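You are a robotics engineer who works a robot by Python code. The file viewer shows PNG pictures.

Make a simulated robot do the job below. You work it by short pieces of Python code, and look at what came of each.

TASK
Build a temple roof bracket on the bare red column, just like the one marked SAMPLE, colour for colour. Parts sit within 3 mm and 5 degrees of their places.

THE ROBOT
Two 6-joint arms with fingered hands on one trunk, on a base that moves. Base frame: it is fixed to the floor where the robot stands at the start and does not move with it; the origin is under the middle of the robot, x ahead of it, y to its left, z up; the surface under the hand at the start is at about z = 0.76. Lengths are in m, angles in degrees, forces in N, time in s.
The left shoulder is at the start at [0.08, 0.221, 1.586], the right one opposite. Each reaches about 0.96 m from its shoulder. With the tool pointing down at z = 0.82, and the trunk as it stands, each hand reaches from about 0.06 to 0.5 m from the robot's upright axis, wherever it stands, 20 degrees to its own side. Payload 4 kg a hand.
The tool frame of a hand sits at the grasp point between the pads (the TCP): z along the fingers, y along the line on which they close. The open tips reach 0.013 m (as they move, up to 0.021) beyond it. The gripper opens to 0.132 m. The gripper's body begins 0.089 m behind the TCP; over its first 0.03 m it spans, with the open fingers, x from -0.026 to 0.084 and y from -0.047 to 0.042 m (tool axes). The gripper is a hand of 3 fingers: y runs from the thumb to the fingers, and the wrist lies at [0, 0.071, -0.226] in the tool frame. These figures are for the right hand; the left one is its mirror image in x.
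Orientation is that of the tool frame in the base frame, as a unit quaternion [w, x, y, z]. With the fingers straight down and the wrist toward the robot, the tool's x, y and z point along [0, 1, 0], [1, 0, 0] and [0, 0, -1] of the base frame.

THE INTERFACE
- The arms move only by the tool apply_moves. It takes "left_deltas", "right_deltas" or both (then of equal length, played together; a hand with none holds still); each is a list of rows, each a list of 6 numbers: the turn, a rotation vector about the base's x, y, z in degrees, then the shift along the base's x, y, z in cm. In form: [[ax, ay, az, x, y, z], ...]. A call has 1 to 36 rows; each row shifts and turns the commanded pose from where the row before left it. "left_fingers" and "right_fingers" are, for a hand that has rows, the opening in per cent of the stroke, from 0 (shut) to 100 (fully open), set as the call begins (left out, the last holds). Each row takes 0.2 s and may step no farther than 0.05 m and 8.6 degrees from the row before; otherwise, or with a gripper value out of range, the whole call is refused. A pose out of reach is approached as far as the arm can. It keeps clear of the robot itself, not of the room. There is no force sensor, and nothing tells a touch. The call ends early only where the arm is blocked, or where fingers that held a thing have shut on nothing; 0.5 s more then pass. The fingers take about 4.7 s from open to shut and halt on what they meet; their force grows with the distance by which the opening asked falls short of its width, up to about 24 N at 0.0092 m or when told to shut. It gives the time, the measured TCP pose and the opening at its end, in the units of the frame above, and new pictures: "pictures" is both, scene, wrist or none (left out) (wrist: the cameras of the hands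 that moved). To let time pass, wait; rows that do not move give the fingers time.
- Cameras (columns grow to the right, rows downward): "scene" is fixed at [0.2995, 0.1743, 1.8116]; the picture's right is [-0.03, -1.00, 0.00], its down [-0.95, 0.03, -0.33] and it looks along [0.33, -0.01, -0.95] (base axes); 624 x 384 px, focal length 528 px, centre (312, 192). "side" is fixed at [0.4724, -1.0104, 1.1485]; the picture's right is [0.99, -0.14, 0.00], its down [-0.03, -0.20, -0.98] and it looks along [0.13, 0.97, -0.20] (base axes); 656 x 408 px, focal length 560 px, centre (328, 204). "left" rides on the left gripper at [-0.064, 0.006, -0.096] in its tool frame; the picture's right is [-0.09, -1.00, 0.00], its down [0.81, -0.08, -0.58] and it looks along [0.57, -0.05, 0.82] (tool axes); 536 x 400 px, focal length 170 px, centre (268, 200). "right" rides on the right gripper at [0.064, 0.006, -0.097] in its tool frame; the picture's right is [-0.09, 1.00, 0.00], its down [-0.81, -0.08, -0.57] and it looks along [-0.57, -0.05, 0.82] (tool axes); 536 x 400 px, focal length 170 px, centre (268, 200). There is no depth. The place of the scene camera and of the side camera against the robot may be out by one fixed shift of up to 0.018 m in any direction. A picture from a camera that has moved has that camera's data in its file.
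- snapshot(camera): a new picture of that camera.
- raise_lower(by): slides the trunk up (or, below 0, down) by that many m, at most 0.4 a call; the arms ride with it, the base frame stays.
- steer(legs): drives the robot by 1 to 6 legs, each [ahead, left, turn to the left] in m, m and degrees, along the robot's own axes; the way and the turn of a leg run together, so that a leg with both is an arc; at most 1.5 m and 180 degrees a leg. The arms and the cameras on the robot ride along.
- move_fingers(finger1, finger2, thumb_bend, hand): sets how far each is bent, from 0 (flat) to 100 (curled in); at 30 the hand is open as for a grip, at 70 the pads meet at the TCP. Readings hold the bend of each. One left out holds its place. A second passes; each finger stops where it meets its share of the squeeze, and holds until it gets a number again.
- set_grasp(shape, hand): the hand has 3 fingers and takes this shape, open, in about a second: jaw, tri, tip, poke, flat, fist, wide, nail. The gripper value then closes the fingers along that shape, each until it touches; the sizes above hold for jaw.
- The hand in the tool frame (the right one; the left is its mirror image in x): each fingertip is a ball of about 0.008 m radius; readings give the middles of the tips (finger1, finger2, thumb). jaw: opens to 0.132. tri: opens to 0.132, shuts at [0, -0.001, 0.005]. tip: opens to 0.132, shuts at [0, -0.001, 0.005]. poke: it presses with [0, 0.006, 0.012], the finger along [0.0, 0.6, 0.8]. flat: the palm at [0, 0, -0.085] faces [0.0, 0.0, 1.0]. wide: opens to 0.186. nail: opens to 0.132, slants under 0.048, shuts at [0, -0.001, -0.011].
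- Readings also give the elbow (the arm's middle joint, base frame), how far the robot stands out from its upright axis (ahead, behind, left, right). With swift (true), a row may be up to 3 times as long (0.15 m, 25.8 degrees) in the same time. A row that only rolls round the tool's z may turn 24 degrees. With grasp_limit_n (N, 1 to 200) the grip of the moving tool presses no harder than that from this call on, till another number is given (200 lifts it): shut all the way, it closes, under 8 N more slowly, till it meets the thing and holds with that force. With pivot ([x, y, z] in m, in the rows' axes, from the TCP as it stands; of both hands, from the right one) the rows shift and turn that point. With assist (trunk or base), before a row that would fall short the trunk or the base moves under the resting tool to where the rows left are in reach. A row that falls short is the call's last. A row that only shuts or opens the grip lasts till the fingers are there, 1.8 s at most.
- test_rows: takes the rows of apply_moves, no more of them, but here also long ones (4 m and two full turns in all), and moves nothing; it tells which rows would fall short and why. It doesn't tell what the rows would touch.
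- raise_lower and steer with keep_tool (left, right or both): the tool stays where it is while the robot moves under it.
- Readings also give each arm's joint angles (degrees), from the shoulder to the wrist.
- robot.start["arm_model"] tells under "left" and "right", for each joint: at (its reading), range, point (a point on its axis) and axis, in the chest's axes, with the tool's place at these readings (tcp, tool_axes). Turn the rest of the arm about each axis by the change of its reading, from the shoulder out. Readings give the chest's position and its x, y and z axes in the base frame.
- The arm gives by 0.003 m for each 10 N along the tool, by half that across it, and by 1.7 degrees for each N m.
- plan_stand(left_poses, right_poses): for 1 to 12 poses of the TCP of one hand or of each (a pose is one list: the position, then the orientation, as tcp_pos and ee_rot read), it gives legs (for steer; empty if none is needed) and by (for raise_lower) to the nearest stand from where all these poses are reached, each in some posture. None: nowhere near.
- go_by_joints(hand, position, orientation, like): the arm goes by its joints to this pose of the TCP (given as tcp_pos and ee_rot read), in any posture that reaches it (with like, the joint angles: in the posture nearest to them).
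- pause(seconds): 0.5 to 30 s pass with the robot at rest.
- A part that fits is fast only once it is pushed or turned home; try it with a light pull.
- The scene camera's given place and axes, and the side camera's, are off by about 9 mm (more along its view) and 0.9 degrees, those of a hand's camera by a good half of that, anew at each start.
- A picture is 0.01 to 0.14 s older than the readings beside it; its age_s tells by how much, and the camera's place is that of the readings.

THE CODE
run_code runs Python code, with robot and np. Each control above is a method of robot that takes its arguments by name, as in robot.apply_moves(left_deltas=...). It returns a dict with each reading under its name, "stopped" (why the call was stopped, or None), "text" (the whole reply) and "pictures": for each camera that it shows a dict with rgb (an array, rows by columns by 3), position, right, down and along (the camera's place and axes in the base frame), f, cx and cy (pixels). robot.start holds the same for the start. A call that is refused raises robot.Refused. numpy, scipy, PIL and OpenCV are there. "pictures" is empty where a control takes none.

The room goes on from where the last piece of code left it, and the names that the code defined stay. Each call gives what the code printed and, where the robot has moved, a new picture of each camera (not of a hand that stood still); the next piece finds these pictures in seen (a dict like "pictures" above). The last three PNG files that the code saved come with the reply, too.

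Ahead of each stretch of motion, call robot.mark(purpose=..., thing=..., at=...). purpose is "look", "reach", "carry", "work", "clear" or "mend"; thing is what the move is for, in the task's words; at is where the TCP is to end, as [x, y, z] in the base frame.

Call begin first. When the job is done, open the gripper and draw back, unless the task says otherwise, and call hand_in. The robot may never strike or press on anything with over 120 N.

Request:
begin()

```text
The code runs in /workdir/runs/start0.
t: 0.0
left_tcp_pos: [0.4417, 0.5941, 0.9812]
left_ee_rot: [0.0, 0.707, 0.707, -0.001]
left_opening: 0.1319
left_shape: jaw
left_bend: [30.0, 30.0, 30.0]
left_fingertips: [[-0.0113, 0.074, 0.0051], [0.0119, 0.0742, 0.005], [0.0002, -0.0742, 0.0042]]
left_joint angles: [40.8, 32.5, 0.0, 50.2, -27.0, -112.5, -44.6]
left_elbow: [0.2571, 0.3748, 1.2921]
right_tcp_pos: [0.5674, -0.0178, 0.9816]
right_ee_rot: [0.001, 0.707, 0.707, -0.001]
right_opening: 0.132
right_shape: jaw
right_bend: [30.0, 30.0, 30.0]
right_fingertips: [[0.0118, 0.0738, 0.0051], [-0.0122, 0.0739, 0.0055], [-0.0004, -0.0757, 0.0043]]
right_joint angles: [-20.0, 38.4, 0.0, 39.9, 14.1, -115.7, 21.8]
right_elbow: [0.3275, -0.1325, 1.3157]
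trunk travel left (down, up): [-0.839, 0.001]
robot x, y, heading: [0.0037, -0.0013, -0.3]
stands out: [0.702, 0.29, 0.649, 0.31]
chest position: [0.0045, 0.0022, 1.5855]
chest axes: [[1.0, 0.0, -0.003], [0.0, 1.0, -0.0016], [0.003, 0.0016, 1.0]]
at 0 s; pictures: scene, right, left, side
```

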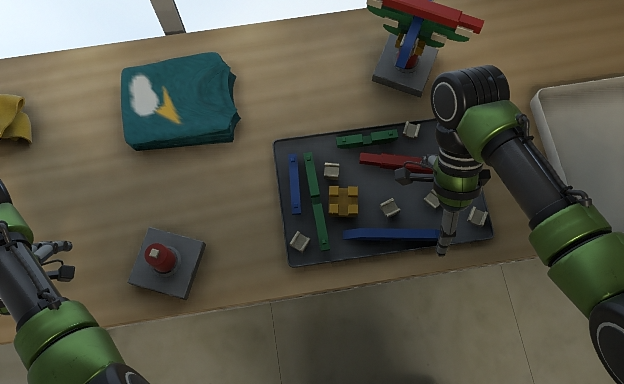

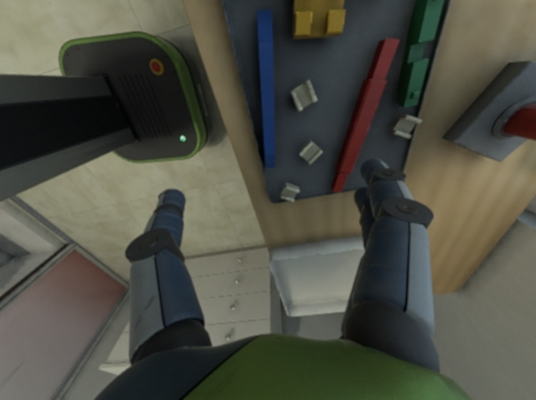

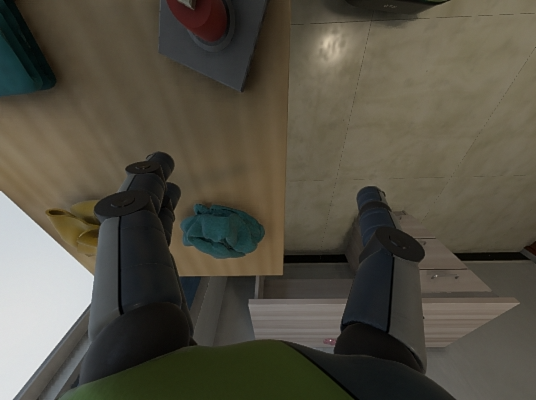

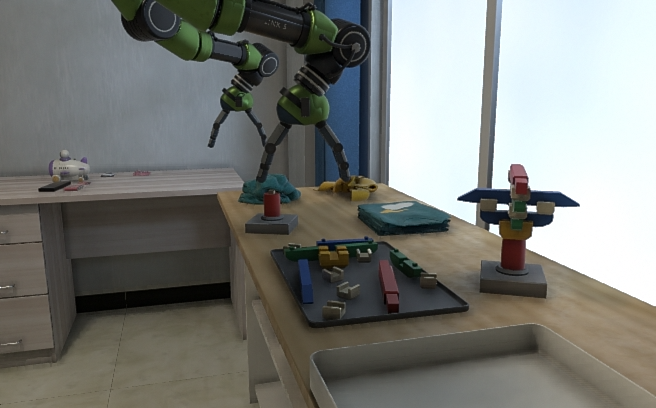

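```python
from PIL import Image
import cv2, json
S=robot.start
print(S.keys())
for k,p in S['pictures'].items():
    print(k,{a:(np.round(b,4).tolist() if a!='rgb' else b.shape) for a,b in p.items() if not isinstance(b,str)})
def crop(p,x0,y0,x1,y1,s,name):
    im=p['rgb'] if isinstance(p,dict) else p
    c=cv2.resize(im[y0:y1,x0:x1],None,fx=s,fy=s,interpolation=cv2.INTER_CUBIC)
    Image.fromarray(c).save(name)
P=S['pictures']
crop(P['scene'],265,105,505,280,5,'a.png')
crop(P['scene'],350,0,500,110,8,'b.png')
crop(P['side'],440,150,600,310,7,'c.png')
print(S['arm_model'])
```

```text
dict_keys(['stopped', 'text', 't', 'left_tcp_pos', 'left_ee_rot', 'left_opening', 'left_shape', 'left_bend', 'left_fingertips', 'left_joint angles', 'left_elbow', 'right_tcp_pos', 'right_ee_rot', 'right_opening', 'right_shape', 'right_bend', 'right_fingertips', 'right_joint angles', 'right_elbow', 'trunk travel left (down, up)', 'robot x, y, heading', 'stands out', 'chest position', 'chest axes', 'pictures', 'arm_model'])
scene {'position': [0.2995, 0.1743, 1.8116], 'right': [-0.0335, -0.9994, 0.0], 'down': [-0.9451, 0.0317, -0.3251], 'along': [0.325, -0.0109, -0.9457], 'f': 527.5, 'cx': 312.0, 'cy': 192.0, 'age_s': 0.06, 'rgb': (384, 624, 3)}
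right {'position': [0.5726, 0.0463, 1.0779], 'right': [0.9956, -0.0941, 0.001], 'down': [-0.0775, -0.8129, 0.5772], 'along': [-0.0535, -0.5748, -0.8166], 'f': 170.0, 'cx': 268.0, 'cy': 200.0, 'age_s': 0.018, 'rgb': (400, 536, 3)}
left {'position': [0.4474, 0.5313, 1.0768], 'right': [-0.9956, -0.0936, 0.0006], 'down': [-0.0764, 0.815, 0.5743], 'along': [-0.0543, 0.5717, -0.8186], 'f': 170.0, 'cx': 268.0, 'cy': 200.0, 'age_s': 0.028, 'rgb': (400, 536, 3)}
side {'position': [0.4724, -1.0104, 1.1485], 'right': [0.9909, -0.135, 0.0], 'down': [-0.0277, -0.2031, -0.9788], 'along': [0.1321, 0.9698, -0.2049], 'f': 560.5, 'cx': 328.0, 'cy': 204.0, 'age_s': 0.103, 'rgb': (408, 656, 3)}
{'left': {'at': [40.84, 32.51, 0.0, 50.15, -27.0, -112.52, -44.57], 'range': [[-107.0, 107.0], [-66.0, 124.0], [0.0, 0.0], [2.0, 147.0], [-164.0, 164.0], [-115.0, 115.0], [-172.0, 172.0]], 'point': [[0.0749, 0.2182, 0.1043], [0.0752, 0.2183, 0.0007], [0.1213, 0.258, -0.094], [0.2528, 0.3715, -0.2943], [0.3314, 0.4394, -0.3456], [0.506, 0.5903, -0.3745], [0.4613, 0.5904, -0.4284]], 'axis': [[-0.003, -0.0016, 1.0], [0.6539, -0.7566, 0.0008], [0.0, 0.0, 0.0], [0.6539, -0.7566, 0.0008], [-0.7508, -0.6488, 0.1244], [0.5402, -0.7113, -0.4497], [0.6388, -0.0014, 0.7694]], 'slides': [False, False, False, False, False, False, False], 'tcp': [0.4365, 0.5907, -0.6005], 'tool_axes': [[-0.0003, 1.0, 0.0021], [1.0, 0.0003, 0.0052], [0.0052, 0.0021, -1.0]]}, 'right': {'at': [-20.0, 38.41, 0.0, 39.87, 14.11, -115.73, 21.82], 'range': [[-107.0, 107.0], [-66.0, 124.0], [0.0, 0.0], [2.0, 147.0], [-164.0, 164.0], [-115.0, 115.0], [-172.0, 172.0]], 'point': [[0.0749, -0.2235, 0.1036], [0.0752, -0.2233, 0.0], [0.1412, -0.1993, -0.0879], [0.3229, -0.133, -0.2693], [0.4166, -0.0989, -0.3284], [0.6307, -0.021, -0.3749], [0.586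, -0.0209, -0.4287]], 'axis': [[0.003, 0.0016, -1.0], [0.342, -0.9397, -0.0004], [0.0, 0.0, 0.0], [0.342, -0.9397, -0.0004], [0.9207, 0.3352, -0.1998], [0.2859, -0.9279, -0.2394], [-0.6391, 0.0015, -0.7691]], 'slides': [False, False, False, False, False, False, False], 'tcp': [0.5611, -0.0205, -0.6008], 'tool_axes': [[0.0, 1.0, 0.002], [1.0, 0.0, 0.0048], [0.0048, 0.002, -1.0]]}}
at 0 s; pictures: a.png, b.png, c.png
```

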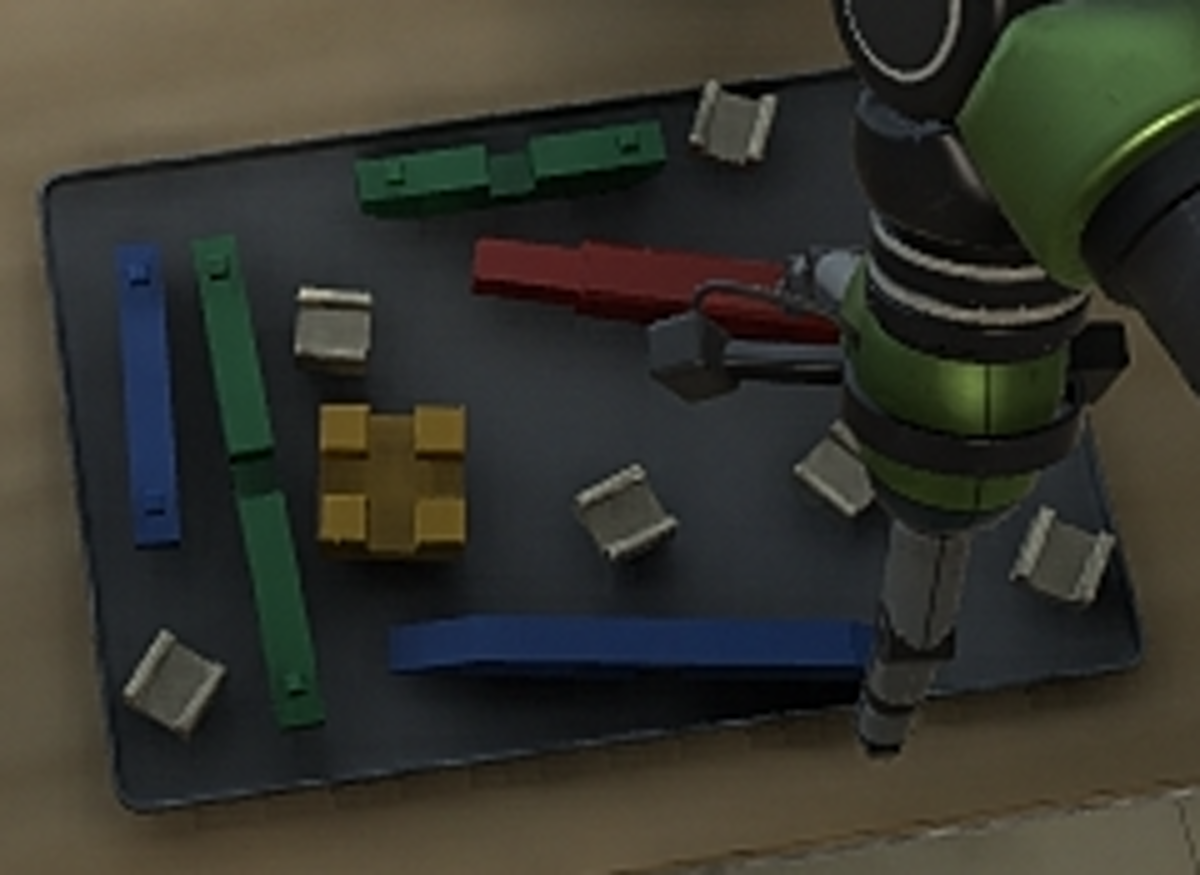

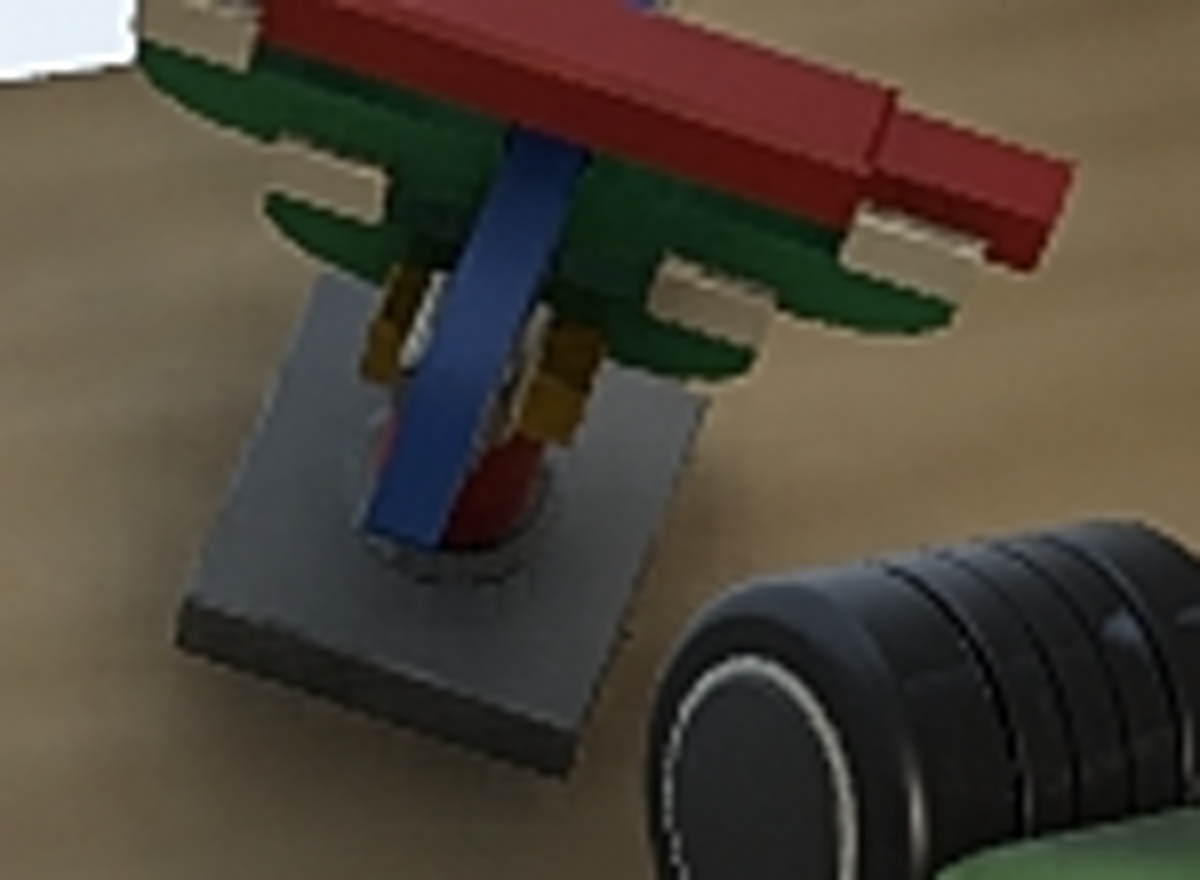

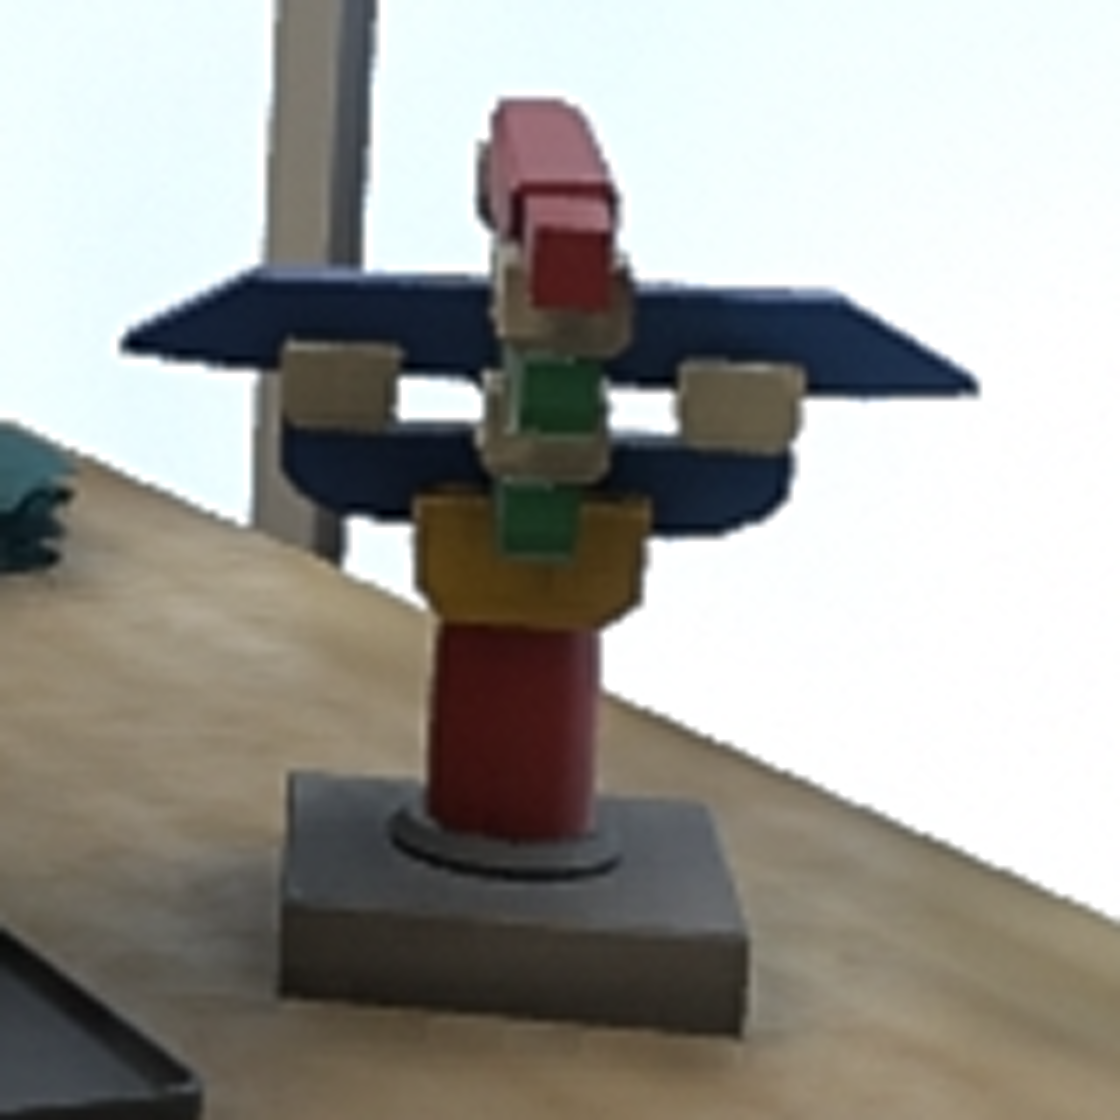

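```python
crop(P['side'],235,180,475,335,5,'a.png')
crop(P['scene'],115,215,225,310,10,'b.png')
crop(P['right'],210,0,536,220,4,'c.png')
```

```text
at 0 s; pictures: a.png, b.png, c.png
```

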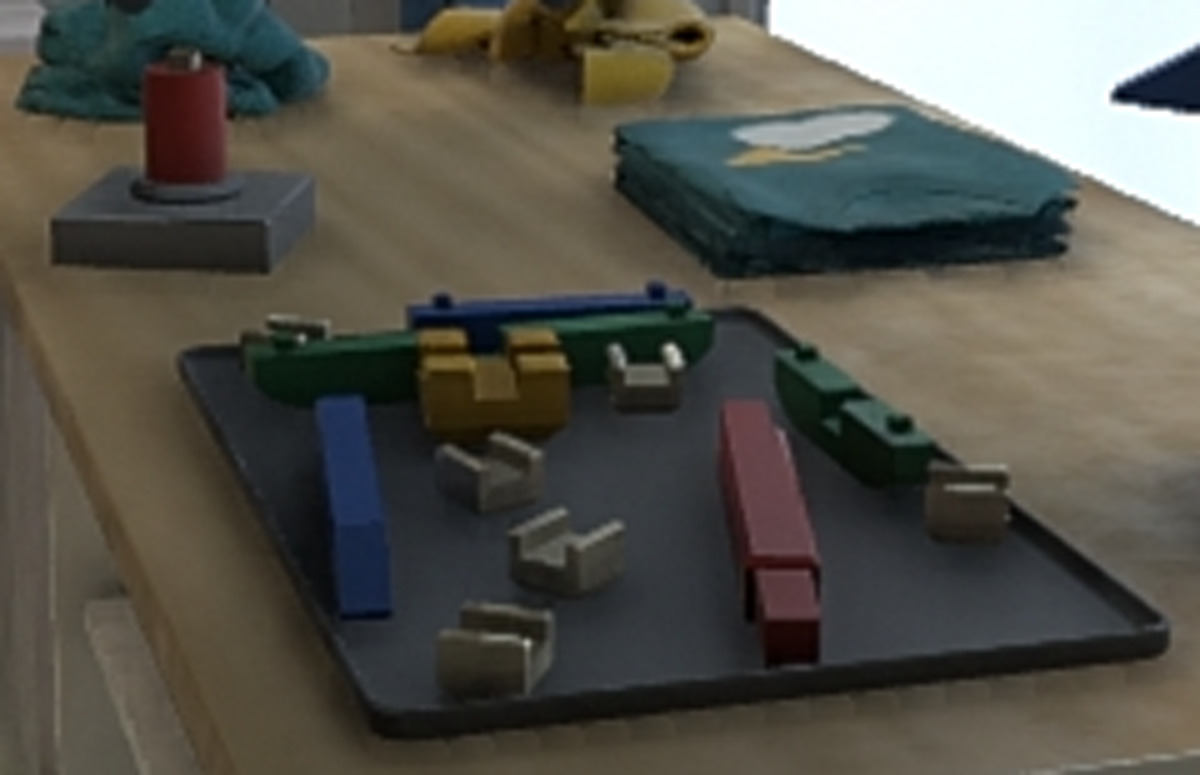

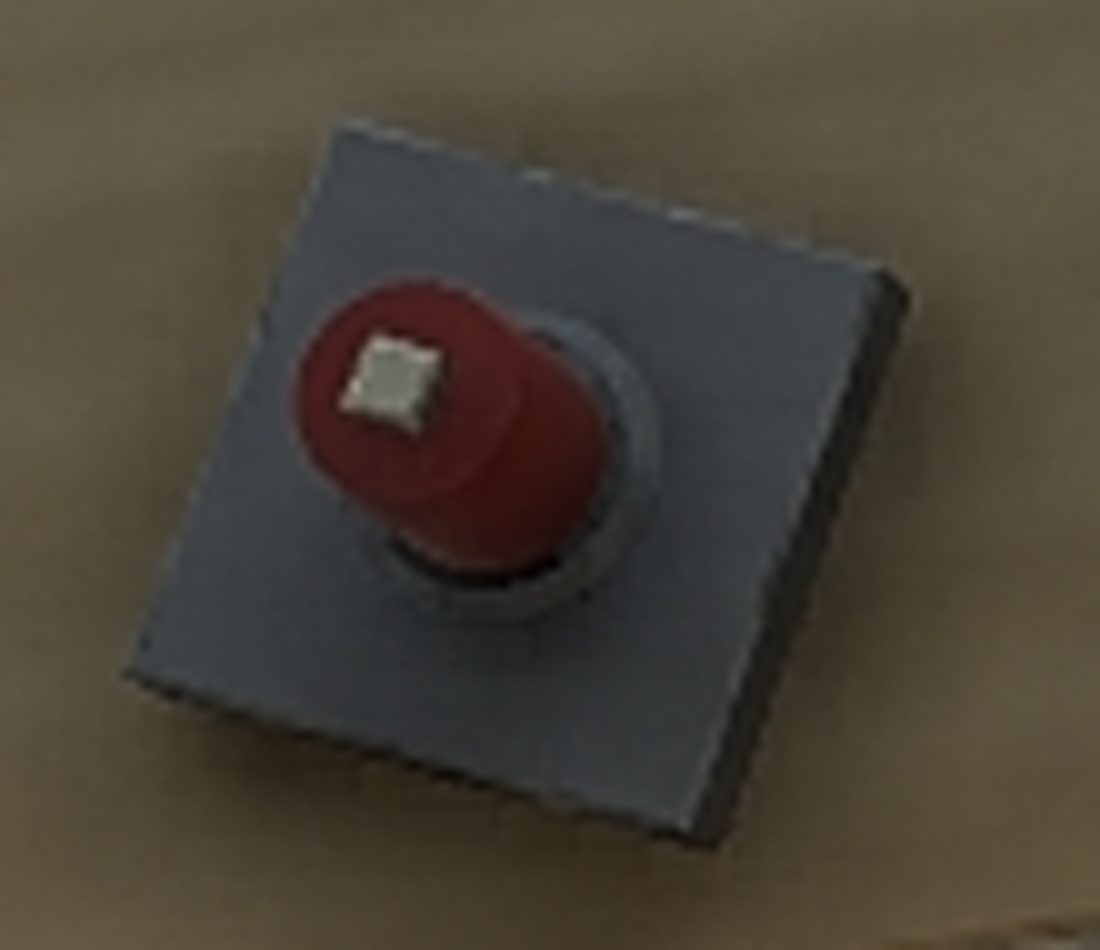

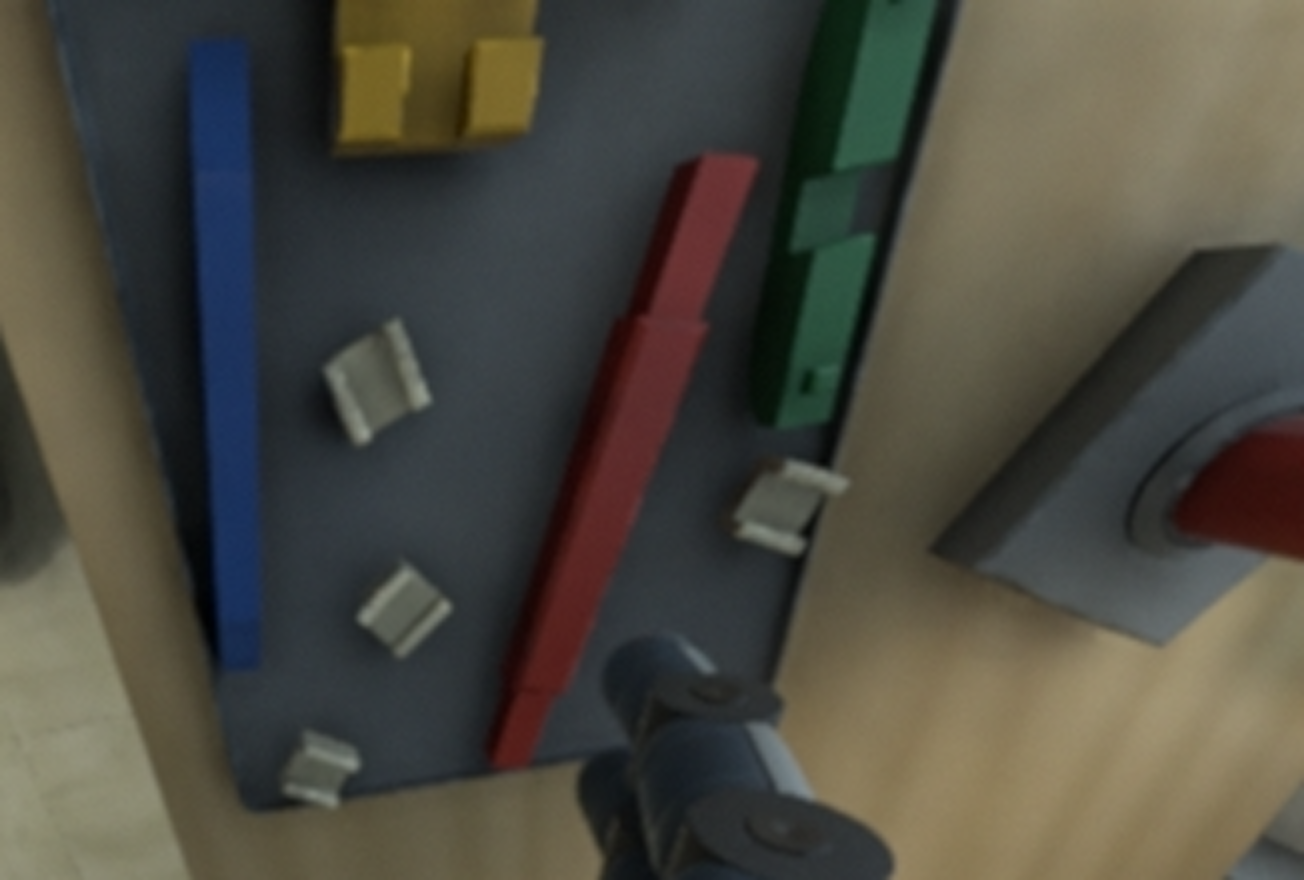

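```python
import time,os
print(os.cpu_count())
from scipy.spatial.transform import Rotation as Rot
from scipy.optimize import least_squares
np.set_printoptions(precision=4,suppress=True,linewidth=160)
def camof(p):
    R=np.array([p['right'],p['down'],p['along']],float).T
    U,_,Vt=np.linalg.svd(R);R=U@Vt
    return dict(R=R,t=np.array(p['position'],float),f=p['f'],cx=p['cx'],cy=p['cy'])
def ray(c,u,v):
    d=c['R']@np.array([(u-c['cx'])/c['f'],(v-c['cy'])/c['f'],1]);return d/np.linalg.norm(d)
def onz(c,u,v,z):
    d=ray(c,u,v);return c['t']+d*(z-c['t'][2])/d[2]
def proj(c,X):
    q=(np.asarray(X,float)-c['t'])@c['R']
    return np.stack([c['cx']+c['f']*q[...,0]/q[...,2],c['cy']+c['f']*q[...,1]/q[...,2]],-1)
def tri(obs):
    A=np.zeros((3,3));b=np.zeros(3)
    for c,u,v in obs:
        d=ray(c,u,v);M=np.eye(3)-np.outer(d,d);A+=M;b+=M@c['t']
    X=np.linalg.solve(A,b)
    return X,[np.round(proj(c,X)-[u,v],1) for c,u,v in obs]
C0={k:camof(p) for k,p in P.items()}
sc=C0['scene'];sd=C0['side']
A=lambda x,y:(265+x/5,105+y/5)
for n,(x,y) in dict(yellow=(392,475),gs1=(395,172),gs2=(628,140),gl1=(218,262),gl2=(295,682),bs1=(139,270),bs2=(155,500),bl1=(390,648),bl2=(870,645),red1=(475,262),b1=(333,325),b2=(175,682),b3=(625,512),b4=(733,122),b5=(845,468),b6=(1062,555)).items():
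    print(n,onz(sc,*A(x,y),0.785))
B=lambda x,y:(115+x/10,215+y/10)
pl=[onz(sc,*B(*q),0.785) for q in [(340,118),(882,268),(692,832),(125,672)]]
print(np.array(pl),[np.linalg.norm(pl[i]-pl[i-1]) for i in range(4)])
print(tri([(sc,*B(392,380)),(sd,235+185/5,180+52/5)]))
print(tri([(sc,*B(692,832)),(sd,235+52/5,180+220/5)]))
print(tri([(sc,*B(882,268)),(sd,235+268/5,180+222/5)]))
crop(P['left'],140,0,300,110,7,'a.png')
```

```text
2
yellow [0.6328 0.0988 0.785 ]
gs1 [0.7685 0.0903 0.785 ]
gs2 [ 0.7801 -0.0101  0.785 ]
gl1 [0.7295 0.167  0.785 ]
gl2 [0.5474 0.1421 0.785 ]
bs1 [0.727  0.2004 0.785 ]
bs2 [0.6253 0.196  0.785 ]
bl1 [0.56   0.1035 0.785 ]
bl2 [ 0.5548 -0.0888  0.785 ]
red1 [0.7259 0.0589 0.785 ]
b1 [0.6994 0.1199 0.785 ]
b2 [0.549  0.1899 0.785 ]
b3 [0.6138 0.0047 0.785 ]
b4 [ 0.7871 -0.0559  0.785 ]
b5 [ 0.6296 -0.0869  0.785 ]
b6 [ 0.5896 -0.1708  0.785 ]
[[0.5893 0.4928 0.785 ]
 [0.5546 0.3827 0.785 ]
 [0.4445 0.4156 0.785 ]
 [0.479  0.5271 0.785 ]] [np.float64(0.1154719090716648), np.float64(0.11536167081989492), np.float64(0.11493265234692324), np.float64(0.11675506984083532)]
(array([0.518 , 0.4512, 0.8795]), [array([-0. , -2.5]), array([-1.6,  0.4])])
(array([0.4466, 0.4123, 0.8005]), [array([-0.1, -2.3]), array([-1.6,  0.3])])
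(array([0.5553, 0.3793, 0.8033]), [array([-0. , -2.6]), array([-1.9,  0.5])])
at 0 s; pictures: a.png
```

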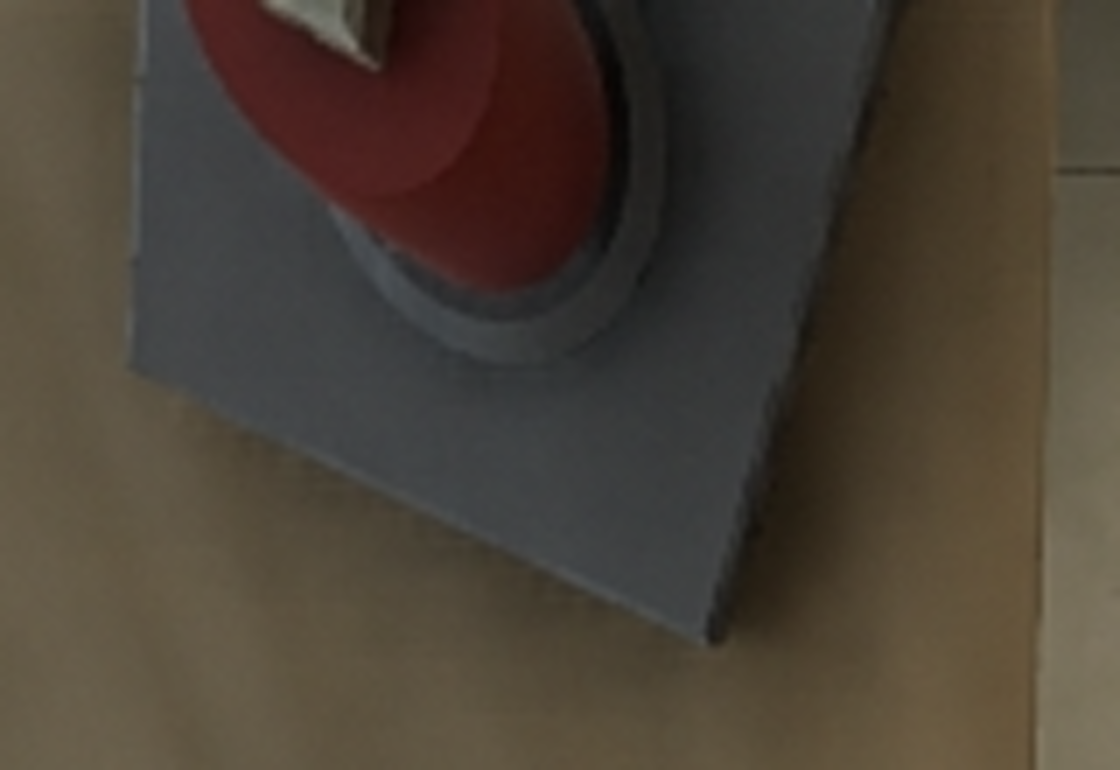

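```python
def q2R(q): return Rot.from_quat([q[1],q[2],q[3],q[0]]).as_matrix()
def R2q(R):
    q=Rot.from_matrix(R).as_quat();return [q[3],q[0],q[1],q[2]]
def tipsW(r,h):
    return np.array(r[h+'_tcp_pos'])+np.array(r[h+'_fingertips'])@q2R(r[h+'_ee_rot']).T
print(S['left_tcp_pos'],S['left_ee_rot'],S['left_fingertips'],P['left']['position'],P['left']['right'])
def gam(im,g=0.7): return (255*(im/255.)**g).astype(np.uint8)
def view(im,x0,y0,x1,y1,s,pts=(),g=0.75,circ=()):
    c=cv2.resize(gam(im[y0:y1,x0:x1],g),None,fx=s,fy=s,interpolation=cv2.INTER_CUBIC)
    for u,v in pts: cv2.drawMarker(c,(int(round((u-x0)*s-.5)),int(round((v-y0)*s-.5))),(255,0,255),cv2.MARKER_CROSS,9,1)
    for u,v,r in circ: cv2.circle(c,(int(round((u-x0)*s-.5)),int(round((v-y0)*s-.5))),int(r*s),(255,255,0),1)
    return c
def save(c,n): Image.fromarray(c).save(n)
T=np.vstack([tipsW(S,'left'),tipsW(S,'right')])
save(view(P['side']['rgb'],190,70,380,200,6,proj(sd,T)),'a.png')
save(view(P['scene']['rgb'],0,0,624,384,2,proj(sc,T)),'b.png')
save(view(P['left']['rgb'],0,0,536,400,2,proj(C0['left'],T[:3])),'c.png')
```

```text
[0.4417, 0.5941, 0.9812] [0.0, 0.707, 0.707, -0.001] [[-0.0113, 0.074, 0.0051], [0.0119, 0.0742, 0.005], [0.0002, -0.0742, 0.0042]] [0.4474 0.5313 1.0768] [-0.9956 -0.0936  0.0006]
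at 0 s; pictures: a.png, b.png, c.png
```

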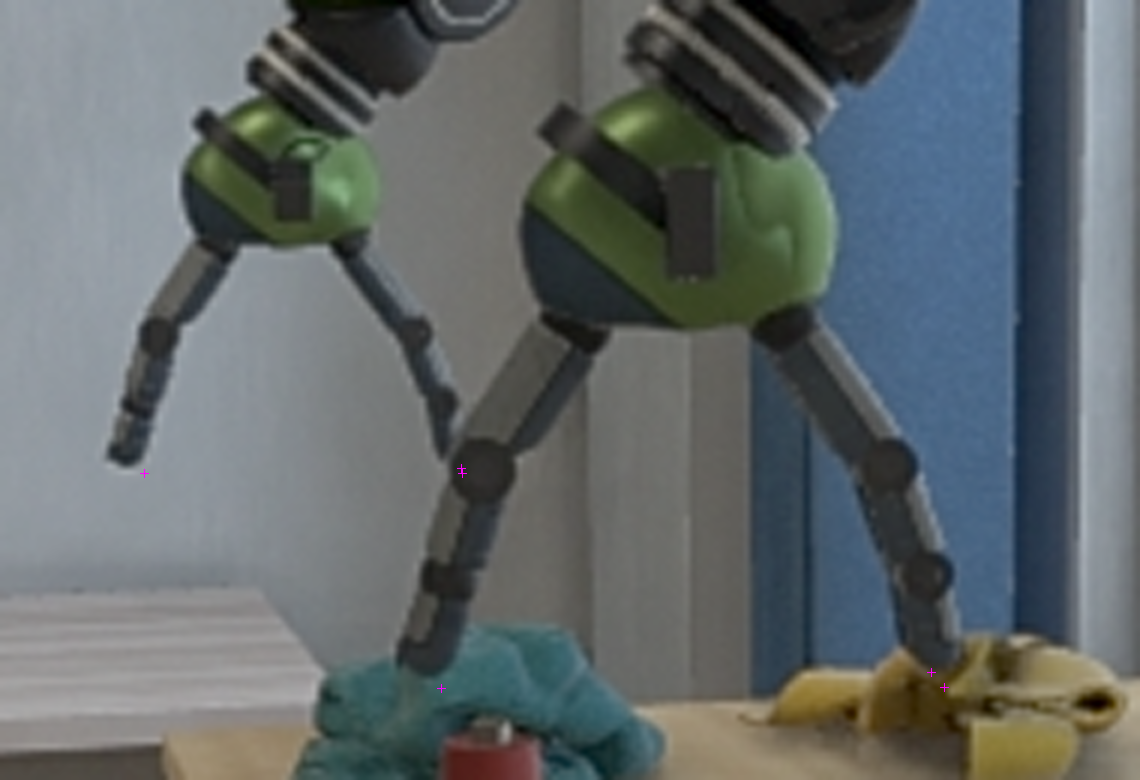

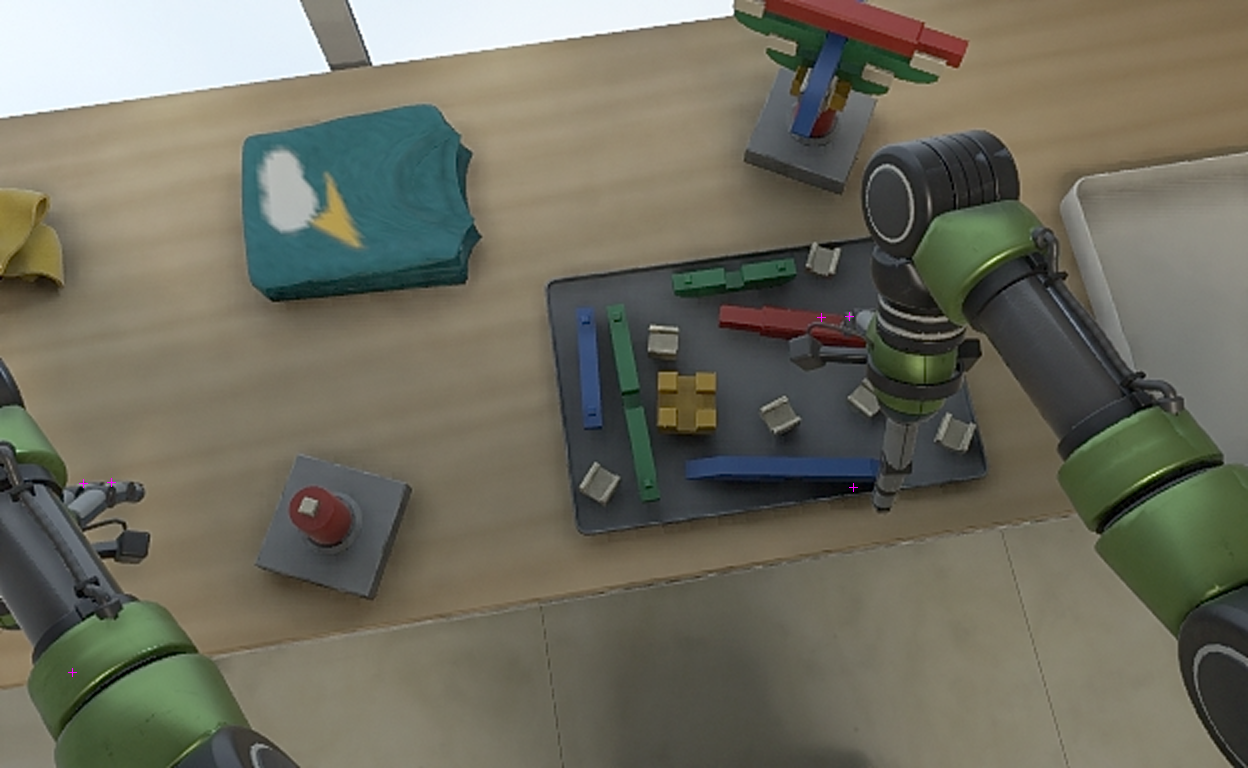

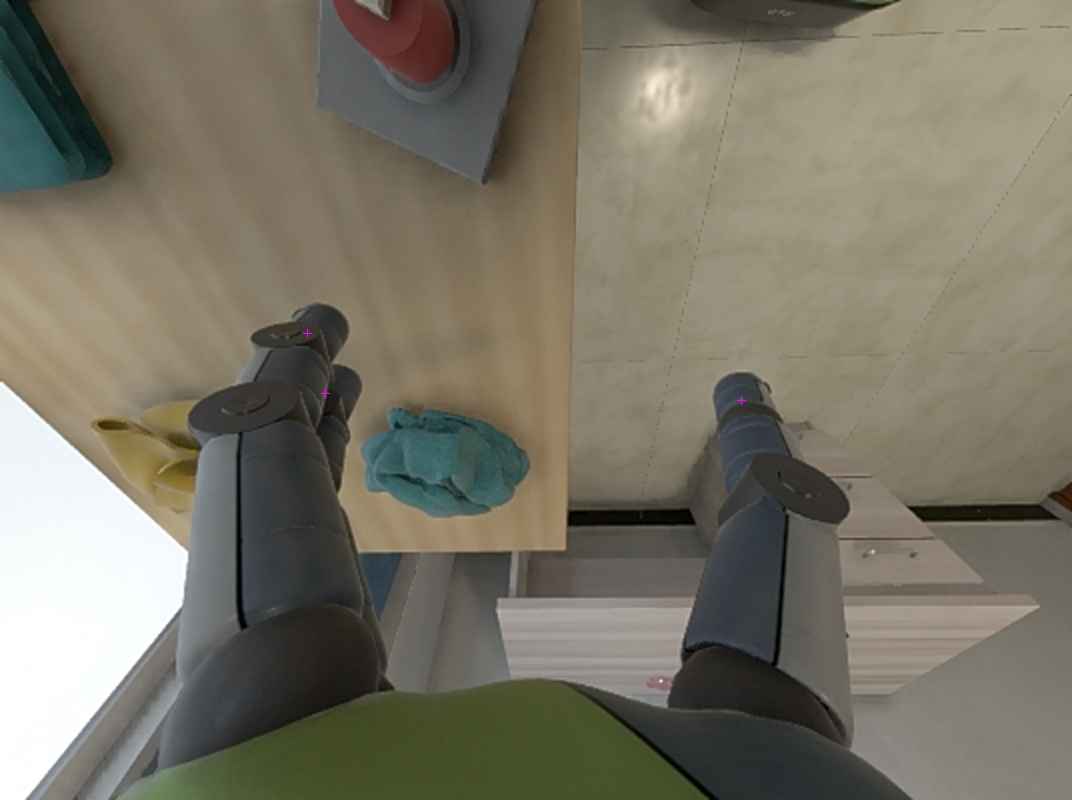

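```python
Sd=lambda x,y:(235+x/5,180+y/5)
Rr=lambda x,y:(210+x/4,y/4)
Sb=lambda x,y:(350+x/8,y/8)
Sc=lambda x,y:(440+x/7,150+y/7)
Lf=lambda x,y:(140+x/7,y/7)
pts={
'pFL':dict(scene=B(340,118),side=Sd(315,178),left=Lf(130,368)),
'pFR':dict(scene=B(882,268),side=Sd(268,222)),
'pNR':dict(scene=B(692,832),side=Sd(52,220)),
'pNL':dict(scene=B(125,672),side=Sd(112,170),left=Lf(706,642)),
'pFRb':dict(scene=B(912,295),side=Sd(268,272)),
'pNRb':dict(scene=B(718,850),side=Sd(52,265)),
'ten':dict(scene=B(392,380),side=Sd(185,52)),
'gs1':dict(scene=A(395,170),side=Sd(805,348)),
'gs2':dict(scene=A(628,136),side=Sd(900,418),right=Rr(825,378)),
'bs1':dict(scene=A(139,268),side=Sd(657,286)),
'bs2':dict(scene=A(155,500),side=Sd(442,297)),
'blR':dict(side=Sd(365,613),right=Rr(240,668)),
'blL':dict(scene=A(390,648),right=Rr(218,42)),
'rL':dict(scene=A(475,258),right=Rr(730,156)),
'rR':dict(side=Sd(792,620),right=Rr(513,768)),
'sNL':dict(scene=Sb(185,597),side=Sc(290,775),right=Rr(1280,243)),
'sNR':dict(scene=Sb(578,733),side=Sc(282,900),right=Rr(972,570)),
'sNRb':dict(scene=Sb(568,778),side=Sc(280,995),right=Rr(930,548)),
'sNLb':dict(scene=Sb(175,643),right=Rr(1197,252)),
'sFR':dict(scene=Sb(708,402),side=Sc(748,935),right=Rr(1162,645)),
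}
known=[(T[2],'side',(210.8,144.7)),(T[5],'side',(261.3,178.3)),(T[5],'scene',(441.5,251.3)),(T[0],'scene',(68,245.7)),((T[3]+T[4])/2,'side',(345,177))]
names=['scene','side','left','right']
def pert(c,d):
    c=dict(c);c['t']=c['t']+d[:3];c['R']=Rot.from_rotvec(d[3:]).as_matrix()@c['R'];return c
X0=np.array([tri([(C0[k],*uv) for k,uv in o.items()])[0] for o in pts.values()])
def res(x):
    cs={k:pert(C0[k],x[6*i:6*i+6]) for i,k in enumerate(names)};X=x[24:].reshape(-1,3);r=[]
    for Xi,o in zip(X,pts.values()):
        for k,uv in o.items(): r+=list((proj(cs[k],Xi)-uv)/0.6)
    for Xi,k,uv in known: r+=list((proj(cs[k],Xi)-uv)/0.8)
    for i,k in enumerate(names):
        s=(0.012,0.012) if i<2 else (0.003,0.006)
        r+=list(x[6*i:6*i+3]/s[0])+list(x[6*i+3:6*i+6]/s[1])
    return np.array(r)
o=least_squares(res,np.r_[np.zeros(24),X0.ravel()],x_scale=0.01)
print(o.cost,o.x[:24].reshape(4,6))
C1={k:pert(C0[k],o.x[6*i:6*i+6]) for i,k in enumerate(names)}
XP=dict(zip(pts,o.x[24:].reshape(-1,3)))
for k,v in XP.items(): print(k,v,[np.round(proj(C1[c],v)-uv,1) for c,uv in pts[k].items()])
```

```text
15.953956606752019 [[ 0.0137  0.0187 -0.0024  0.0016  0.003   0.0055]
 [ 0.0034  0.0063 -0.0069 -0.0049  0.0119 -0.003 ]
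 [ 0.0015  0.0004  0.0018  0.0003 -0.003   0.0011]
 [-0.0012  0.0045  0.0042  0.0042 -0.0047  0.0039]]
pFL [0.5983 0.5151 0.7802] [array([0.1, 0.2]), array([-0.2,  0.1]), array([-0.2,  0.1])]
pFR [0.5641 0.404  0.7844] [array([-0. , -0.3]), array([-0.4,  0.1])]
pNR [0.4539 0.4367 0.7826] [array([-0. , -0.1]), array([-0.1,  0. ])]
pNL [0.4878 0.5486 0.7823] [array([-0.1, -0.1]), array([ 0.3, -0. ]), array([ 0.2, -0. ])]
pFRb [0.5642 0.4031 0.7581] [array([-0., -0.]), array([-0.,  0.])]
pNRb [0.4533 0.4371 0.7582] [array([0. , 0.1]), array([ 0.1, -0. ])]
ten [0.5267 0.4768 0.8617] [array([-0. , -0.3]), array([-0.4,  0.1])]
gs1 [0.7748 0.1141 0.7924] [array([-0. ,  0.2]), array([ 0.2, -0.1])]
gs2 [0.7869 0.015  0.7924] [array([-0.1,  0.6]), array([0.1, 0. ]), array([0.3, 0.1])]
bs1 [0.7332 0.2227 0.7921] [array([-0. ,  0.3]), array([ 0.3, -0.1])]
bs2 [0.632  0.2179 0.7931] [array([-0. ,  0.1]), array([ 0.1, -0.1])]
blR [ 0.5641 -0.0891  0.7677] [array([ 0.1, -0. ]), array([-0.1, -0. ])]
blL [0.5752 0.1243 0.7661] [array([-0.1, -0.1]), array([-0.1,  0. ])]
rL [0.7404 0.081  0.7778] [array([ 0., -0.]), array([-0., -0.])]
rR [ 0.701  -0.1518  0.7816] [array([ 0.4, -0.2]), array([-0.6, -0.1])]
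sNL [0.9349 0.0409 0.7818] [array([ 0.1, -0. ]), array([-0.,  0.]), array([ 0., -0.])]
sNR [ 0.8872 -0.0655  0.7832] [array([0.8, 0.4]), array([-0.3,  0.4]), array([ 0.5, -0.4])]
sNRb [ 0.8891 -0.0646  0.7571] [array([-0.7, -0.1]), array([ 0.1, -0.1]), array([-0.2,  0.5])]
sNLb [0.9351 0.0403 0.7573] [array([ 0.4, -0.1]), array([-0.1, -0.2])]
sFR [ 0.9937 -0.1107  0.7834] [array([ 0. , -0.5]), array([-0.4,  0.3]), array([0. , 0.1])]
at 0 s; pictures: none, as the robot has not moved
```

```python
sc=C1['scene'];sd=C1['side']
cS=(XP['sNL']+XP['sFR'])/2;cS[2]=0;aS=np.radians(-23.5)
RS=Rot.from_rotvec([0,0,aS]).as_matrix()
def onplane(c,u,v,R,o,ax,val):
    d=R.T@ray(c,u,v);t=R.T@(c['t']-o);return t+d*(val-t[ax])/d[ax]
for n,(x,y,v) in dict(blTipL=(120,348,-.008),blTipR=(978,392,-.008),blTopL=(258,278,-.008),blTopR=(838,300,-.008),
  blkLtl=(282,345,-.014),blkLtr=(400,348,-.014),blkLbl=(290,428,-.012),blkLbr=(392,430,-.012),blkRtl=(680,367,-.014),blkRtr=(806,370,-.014),blkRb=(740,452,-.012),
  bsTL=(282,430,-.008),bsTR=(795,455,-.008),bsEndLow=(283,470,-.008),bsBot=(380,520,-.008),bsBotR=(690,536,-.008),blBot=(440,377,.008),
  yTL=(413,500,-.028),yTR=(650,508,-.028),yML=(415,582,-.028),yMR=(645,592,-.028),yBL=(440,622,-.02),yBR=(605,630,-.02),colL=(430,720,0),colR=(598,720,0),
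  gsTL=(500,485,-.062),gsTR=(580,487,-.062),gsB=(538,558,-.03),glTL=(522,362,-.1),glTR=(603,363,-.1),rTL=(533,230,-.118),rTR=(612,232,-.118),rBL=(532,308,-.118),rmTL=(515,183,-.075),rmTR=(612,185,-.075)).items():
    print(n,onplane(sd,*Sc(x,y),RS,cS,1,v))
print()
def Z(x,y,z):return onz(sc,*A(x,y),z)
for n,(qs,z) in dict(yellow=([(320,405),(466,405),(466,542),(320,540)],.793),gs=([(355,160),(660,120),(666,160),(360,200)],.785),gl=([(192,240),(234,235),(324,720),(280,726)],.785),bs=([(117,245),(159,243),(179,541),(136,544)],.785),b3=([(574,497),(640,464),(678,522),(612,560)],.78),b1=([(298,288),(372,291),(368,358),(295,355)],.78)).items():
    q=np.array([Z(*p,z) for p in qs]);print(n,q.mean(0),np.linalg.norm(q-np.roll(q,1,0),axis=1))
save(view(P['scene']['rgb'],280,140,370,260,9),'a.png')
save(view(P['side']['rgb'],280,230,385,285,11),'b.png')
```

```text
blTipL [-0.1075 -0.008   0.9207]
blTipR [ 0.1091 -0.008   0.9188]
blTopL [-0.072  -0.008   0.9415]
blTopR [ 0.0737 -0.008   0.9416]
blkLtl [-0.0649 -0.014   0.9246]
blkLtr [-0.0346 -0.014   0.9252]
blkLbl [-0.0618 -0.012   0.9015]
blkLbr [-0.0354 -0.012   0.9023]
blkRtl [ 0.0358 -0.014   0.9233]
blkRtr [ 0.0666 -0.014   0.9239]
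blkRb [ 0.0522 -0.012   0.9008]
bsTL [-0.0639 -0.008   0.8999]
bsTR [ 0.0662 -0.008   0.8998]
bsEndLow [-0.0631 -0.008   0.8888]
bsBot [-0.0372 -0.008   0.8763]
bsBotR [ 0.0417 -0.008   0.8765]
blBot [-0.0232  0.008   0.9132]
yTL [-0.0295 -0.028   0.8871]
yTR [ 0.0296 -0.028   0.8883]
yML [-0.0279 -0.028   0.8648]
yMR [ 0.0297 -0.028   0.8657]
yBL [-0.0207 -0.02    0.852 ]
yBR [ 0.0211 -0.02    0.8526]
colL [-0.0211  0.      0.8186]
colR [0.0224 0.     0.8218]
gsTL [-0.0096 -0.062   0.9005]
gsTR [ 0.0096 -0.062   0.901 ]
gsB [ 0.0026 -0.03    0.8737]
glTL [-0.0082 -0.1     0.9404]
glTR [ 0.0104 -0.1     0.941 ]
rTL [-0.0085 -0.118   0.9761]
rTR [ 0.0092 -0.118   0.9762]
rBL [-0.0076 -0.118   0.9573]
rmTL [-0.011  -0.075   0.9803]
rmTR [ 0.0117 -0.075   0.9806]

yellow [0.6412 0.1213 0.793 ] [0.0575 0.0596 0.0583 0.0586]
gs [0.7819 0.0641 0.785 ] [0.0186 0.132  0.0188 0.1317]
gl [0.6453 0.1766 0.785 ] [0.2113 0.0178 0.2111 0.0176]
bs [0.6822 0.2203 0.785 ] [0.1313 0.0177 0.131  0.0174]
b3 [0.6263 0.0261 0.78  ] [0.0304 0.0311 0.0287 0.032 ]
b1 [0.7118 0.1422 0.78  ] [0.0301 0.0311 0.0301 0.0304]
at 0 s; pictures: a.png, b.png
```

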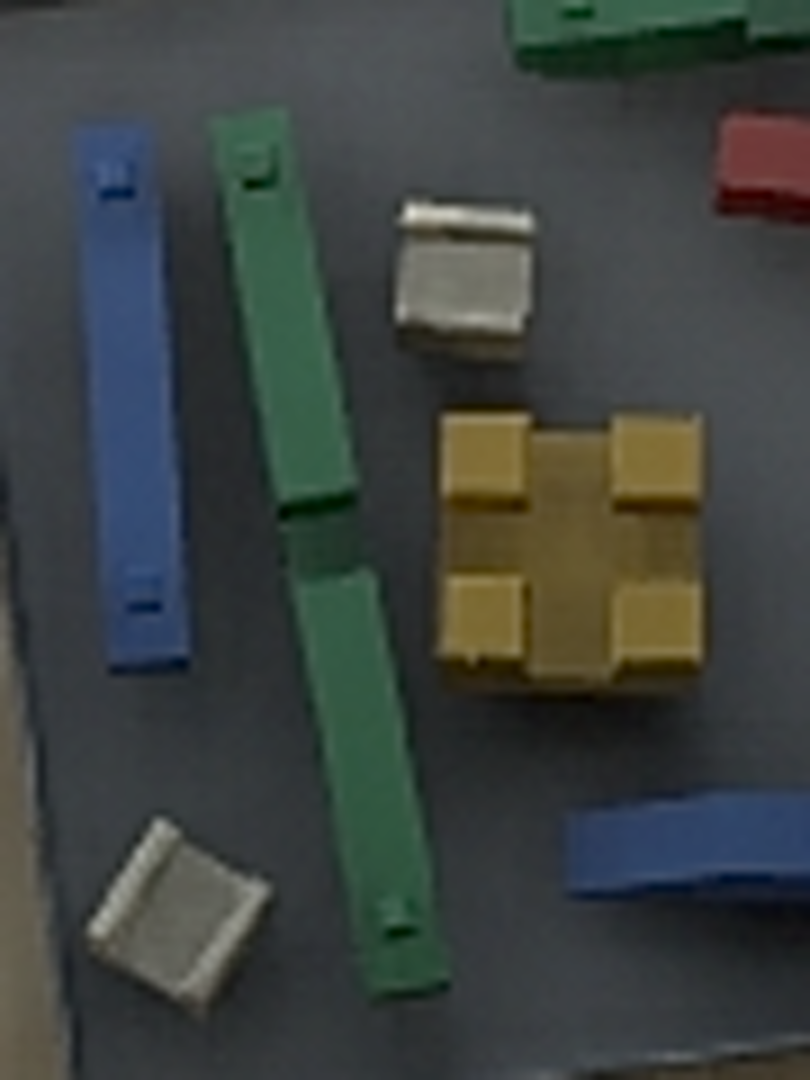

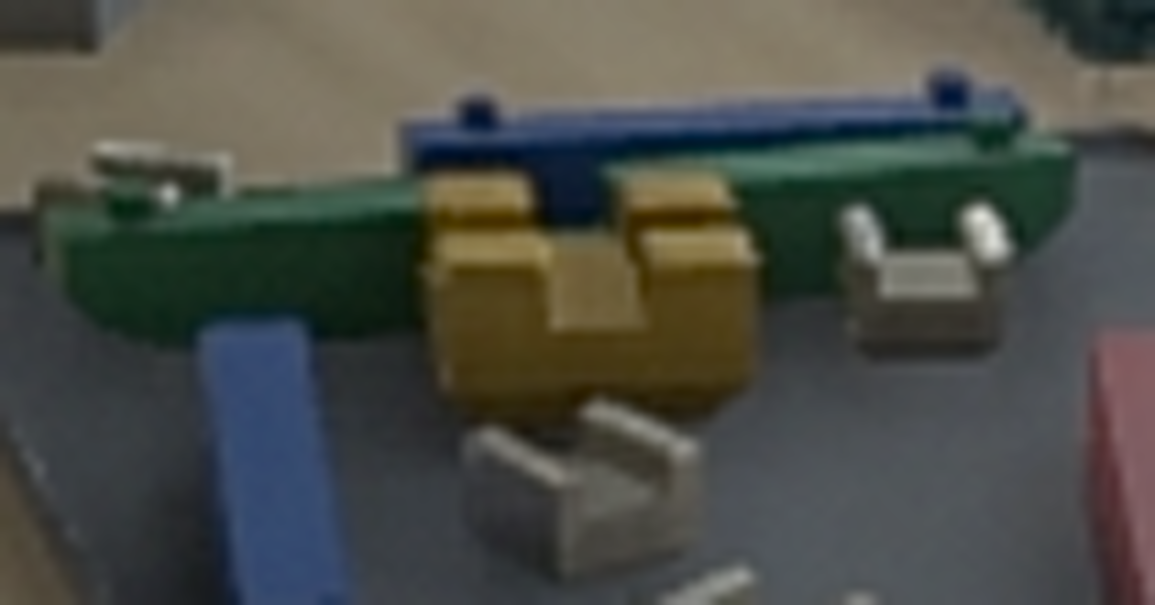

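```python
AM=S['arm_model']
def Rpsi(p):
    p=np.radians(p);return np.array([[-np.sin(p),np.cos(p),0],[np.cos(p),np.sin(p),0],[0,0,-1.]])
def rv(v):
    return cv2.Rodrigues(np.asarray(v,float))[0]
def fk(h,q,full=False):
    m=AM[h];R=np.eye(3);t=np.zeros(3);ps=[];ax=[]
    for i in range(7):
        a=np.array(m['axis'][i]);p=np.array(m['point'][i])
        ps.append(R@p+t);ax.append(R@a)
        Ri=rv(a*np.radians(q[i]-m['at'][i]));t=t+R@(p-Ri@p);R=R@Ri
    out=(R@np.array(m['tcp'])+t,R@np.array(m['tool_axes']).T)
    return out+(np.array(ps),np.array(ax)) if full else out
def ik(h,p,R,q0,n=40):
    q=np.array(q0,float)
    for _ in range(n):
        pp,RR,ps,ax=fk(h,q,True)
        e=np.r_[p-pp,0.3*cv2.Rodrigues(R@RR.T)[0].ravel()]
        if np.linalg.norm(e)<1e-4:break
        J=np.vstack([np.cross(ax,pp-ps).T,0.3*ax.T])
        dq=J.T@np.linalg.solve(J@J.T+1e-4*np.eye(6),e)
        q+=np.degrees(dq*min(1,0.4/np.abs(dq).max()))
    return q,np.linalg.norm(e)
m=AM['left'];pt=np.array(m['point']);ax=np.array(m['axis'])
print(np.linalg.norm(pt[3]-pt[1]),np.linalg.norm(pt[5]-pt[3]),np.cross(pt[5]-pt[4],ax[4]),np.cross(pt[5]-pt[6],ax[6]),np.array(m['tool_axes'])@(pt[5]-m['tcp']))
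el=lambda v:np.degrees(np.arctan2(v[2],np.hypot(v[0],v[1])))
print(el(pt[3]-pt[1]),el(pt[5]-pt[3]),el(-ax[4]))
print('base front',onz(C1['right'],207,115,0.2),onz(C1['right'],195,155,0.25),onz(C1['right'],160,35,0.25))
print('table edge',onz(sc,110,328,0.7575),onz(sc,535,258,0.7575))
```

```text
0.37687796433328385 0.344115852584562 [ 0. -0.  0.] [-0.  0.  0.] [ 0.0001  0.0707 -0.2256]
-51.51275737269145 -13.477355492021358 -7.145686097060762
base front [ 0.2797 -0.0538  0.2   ] [ 0.1827 -0.2201  0.25  ] [0.2061 0.2182 0.25  ]
table edge [0.4041 0.5835 0.7575] [ 0.5176 -0.2615  0.7575]
at 0 s; pictures: none, as the robot has not moved
```

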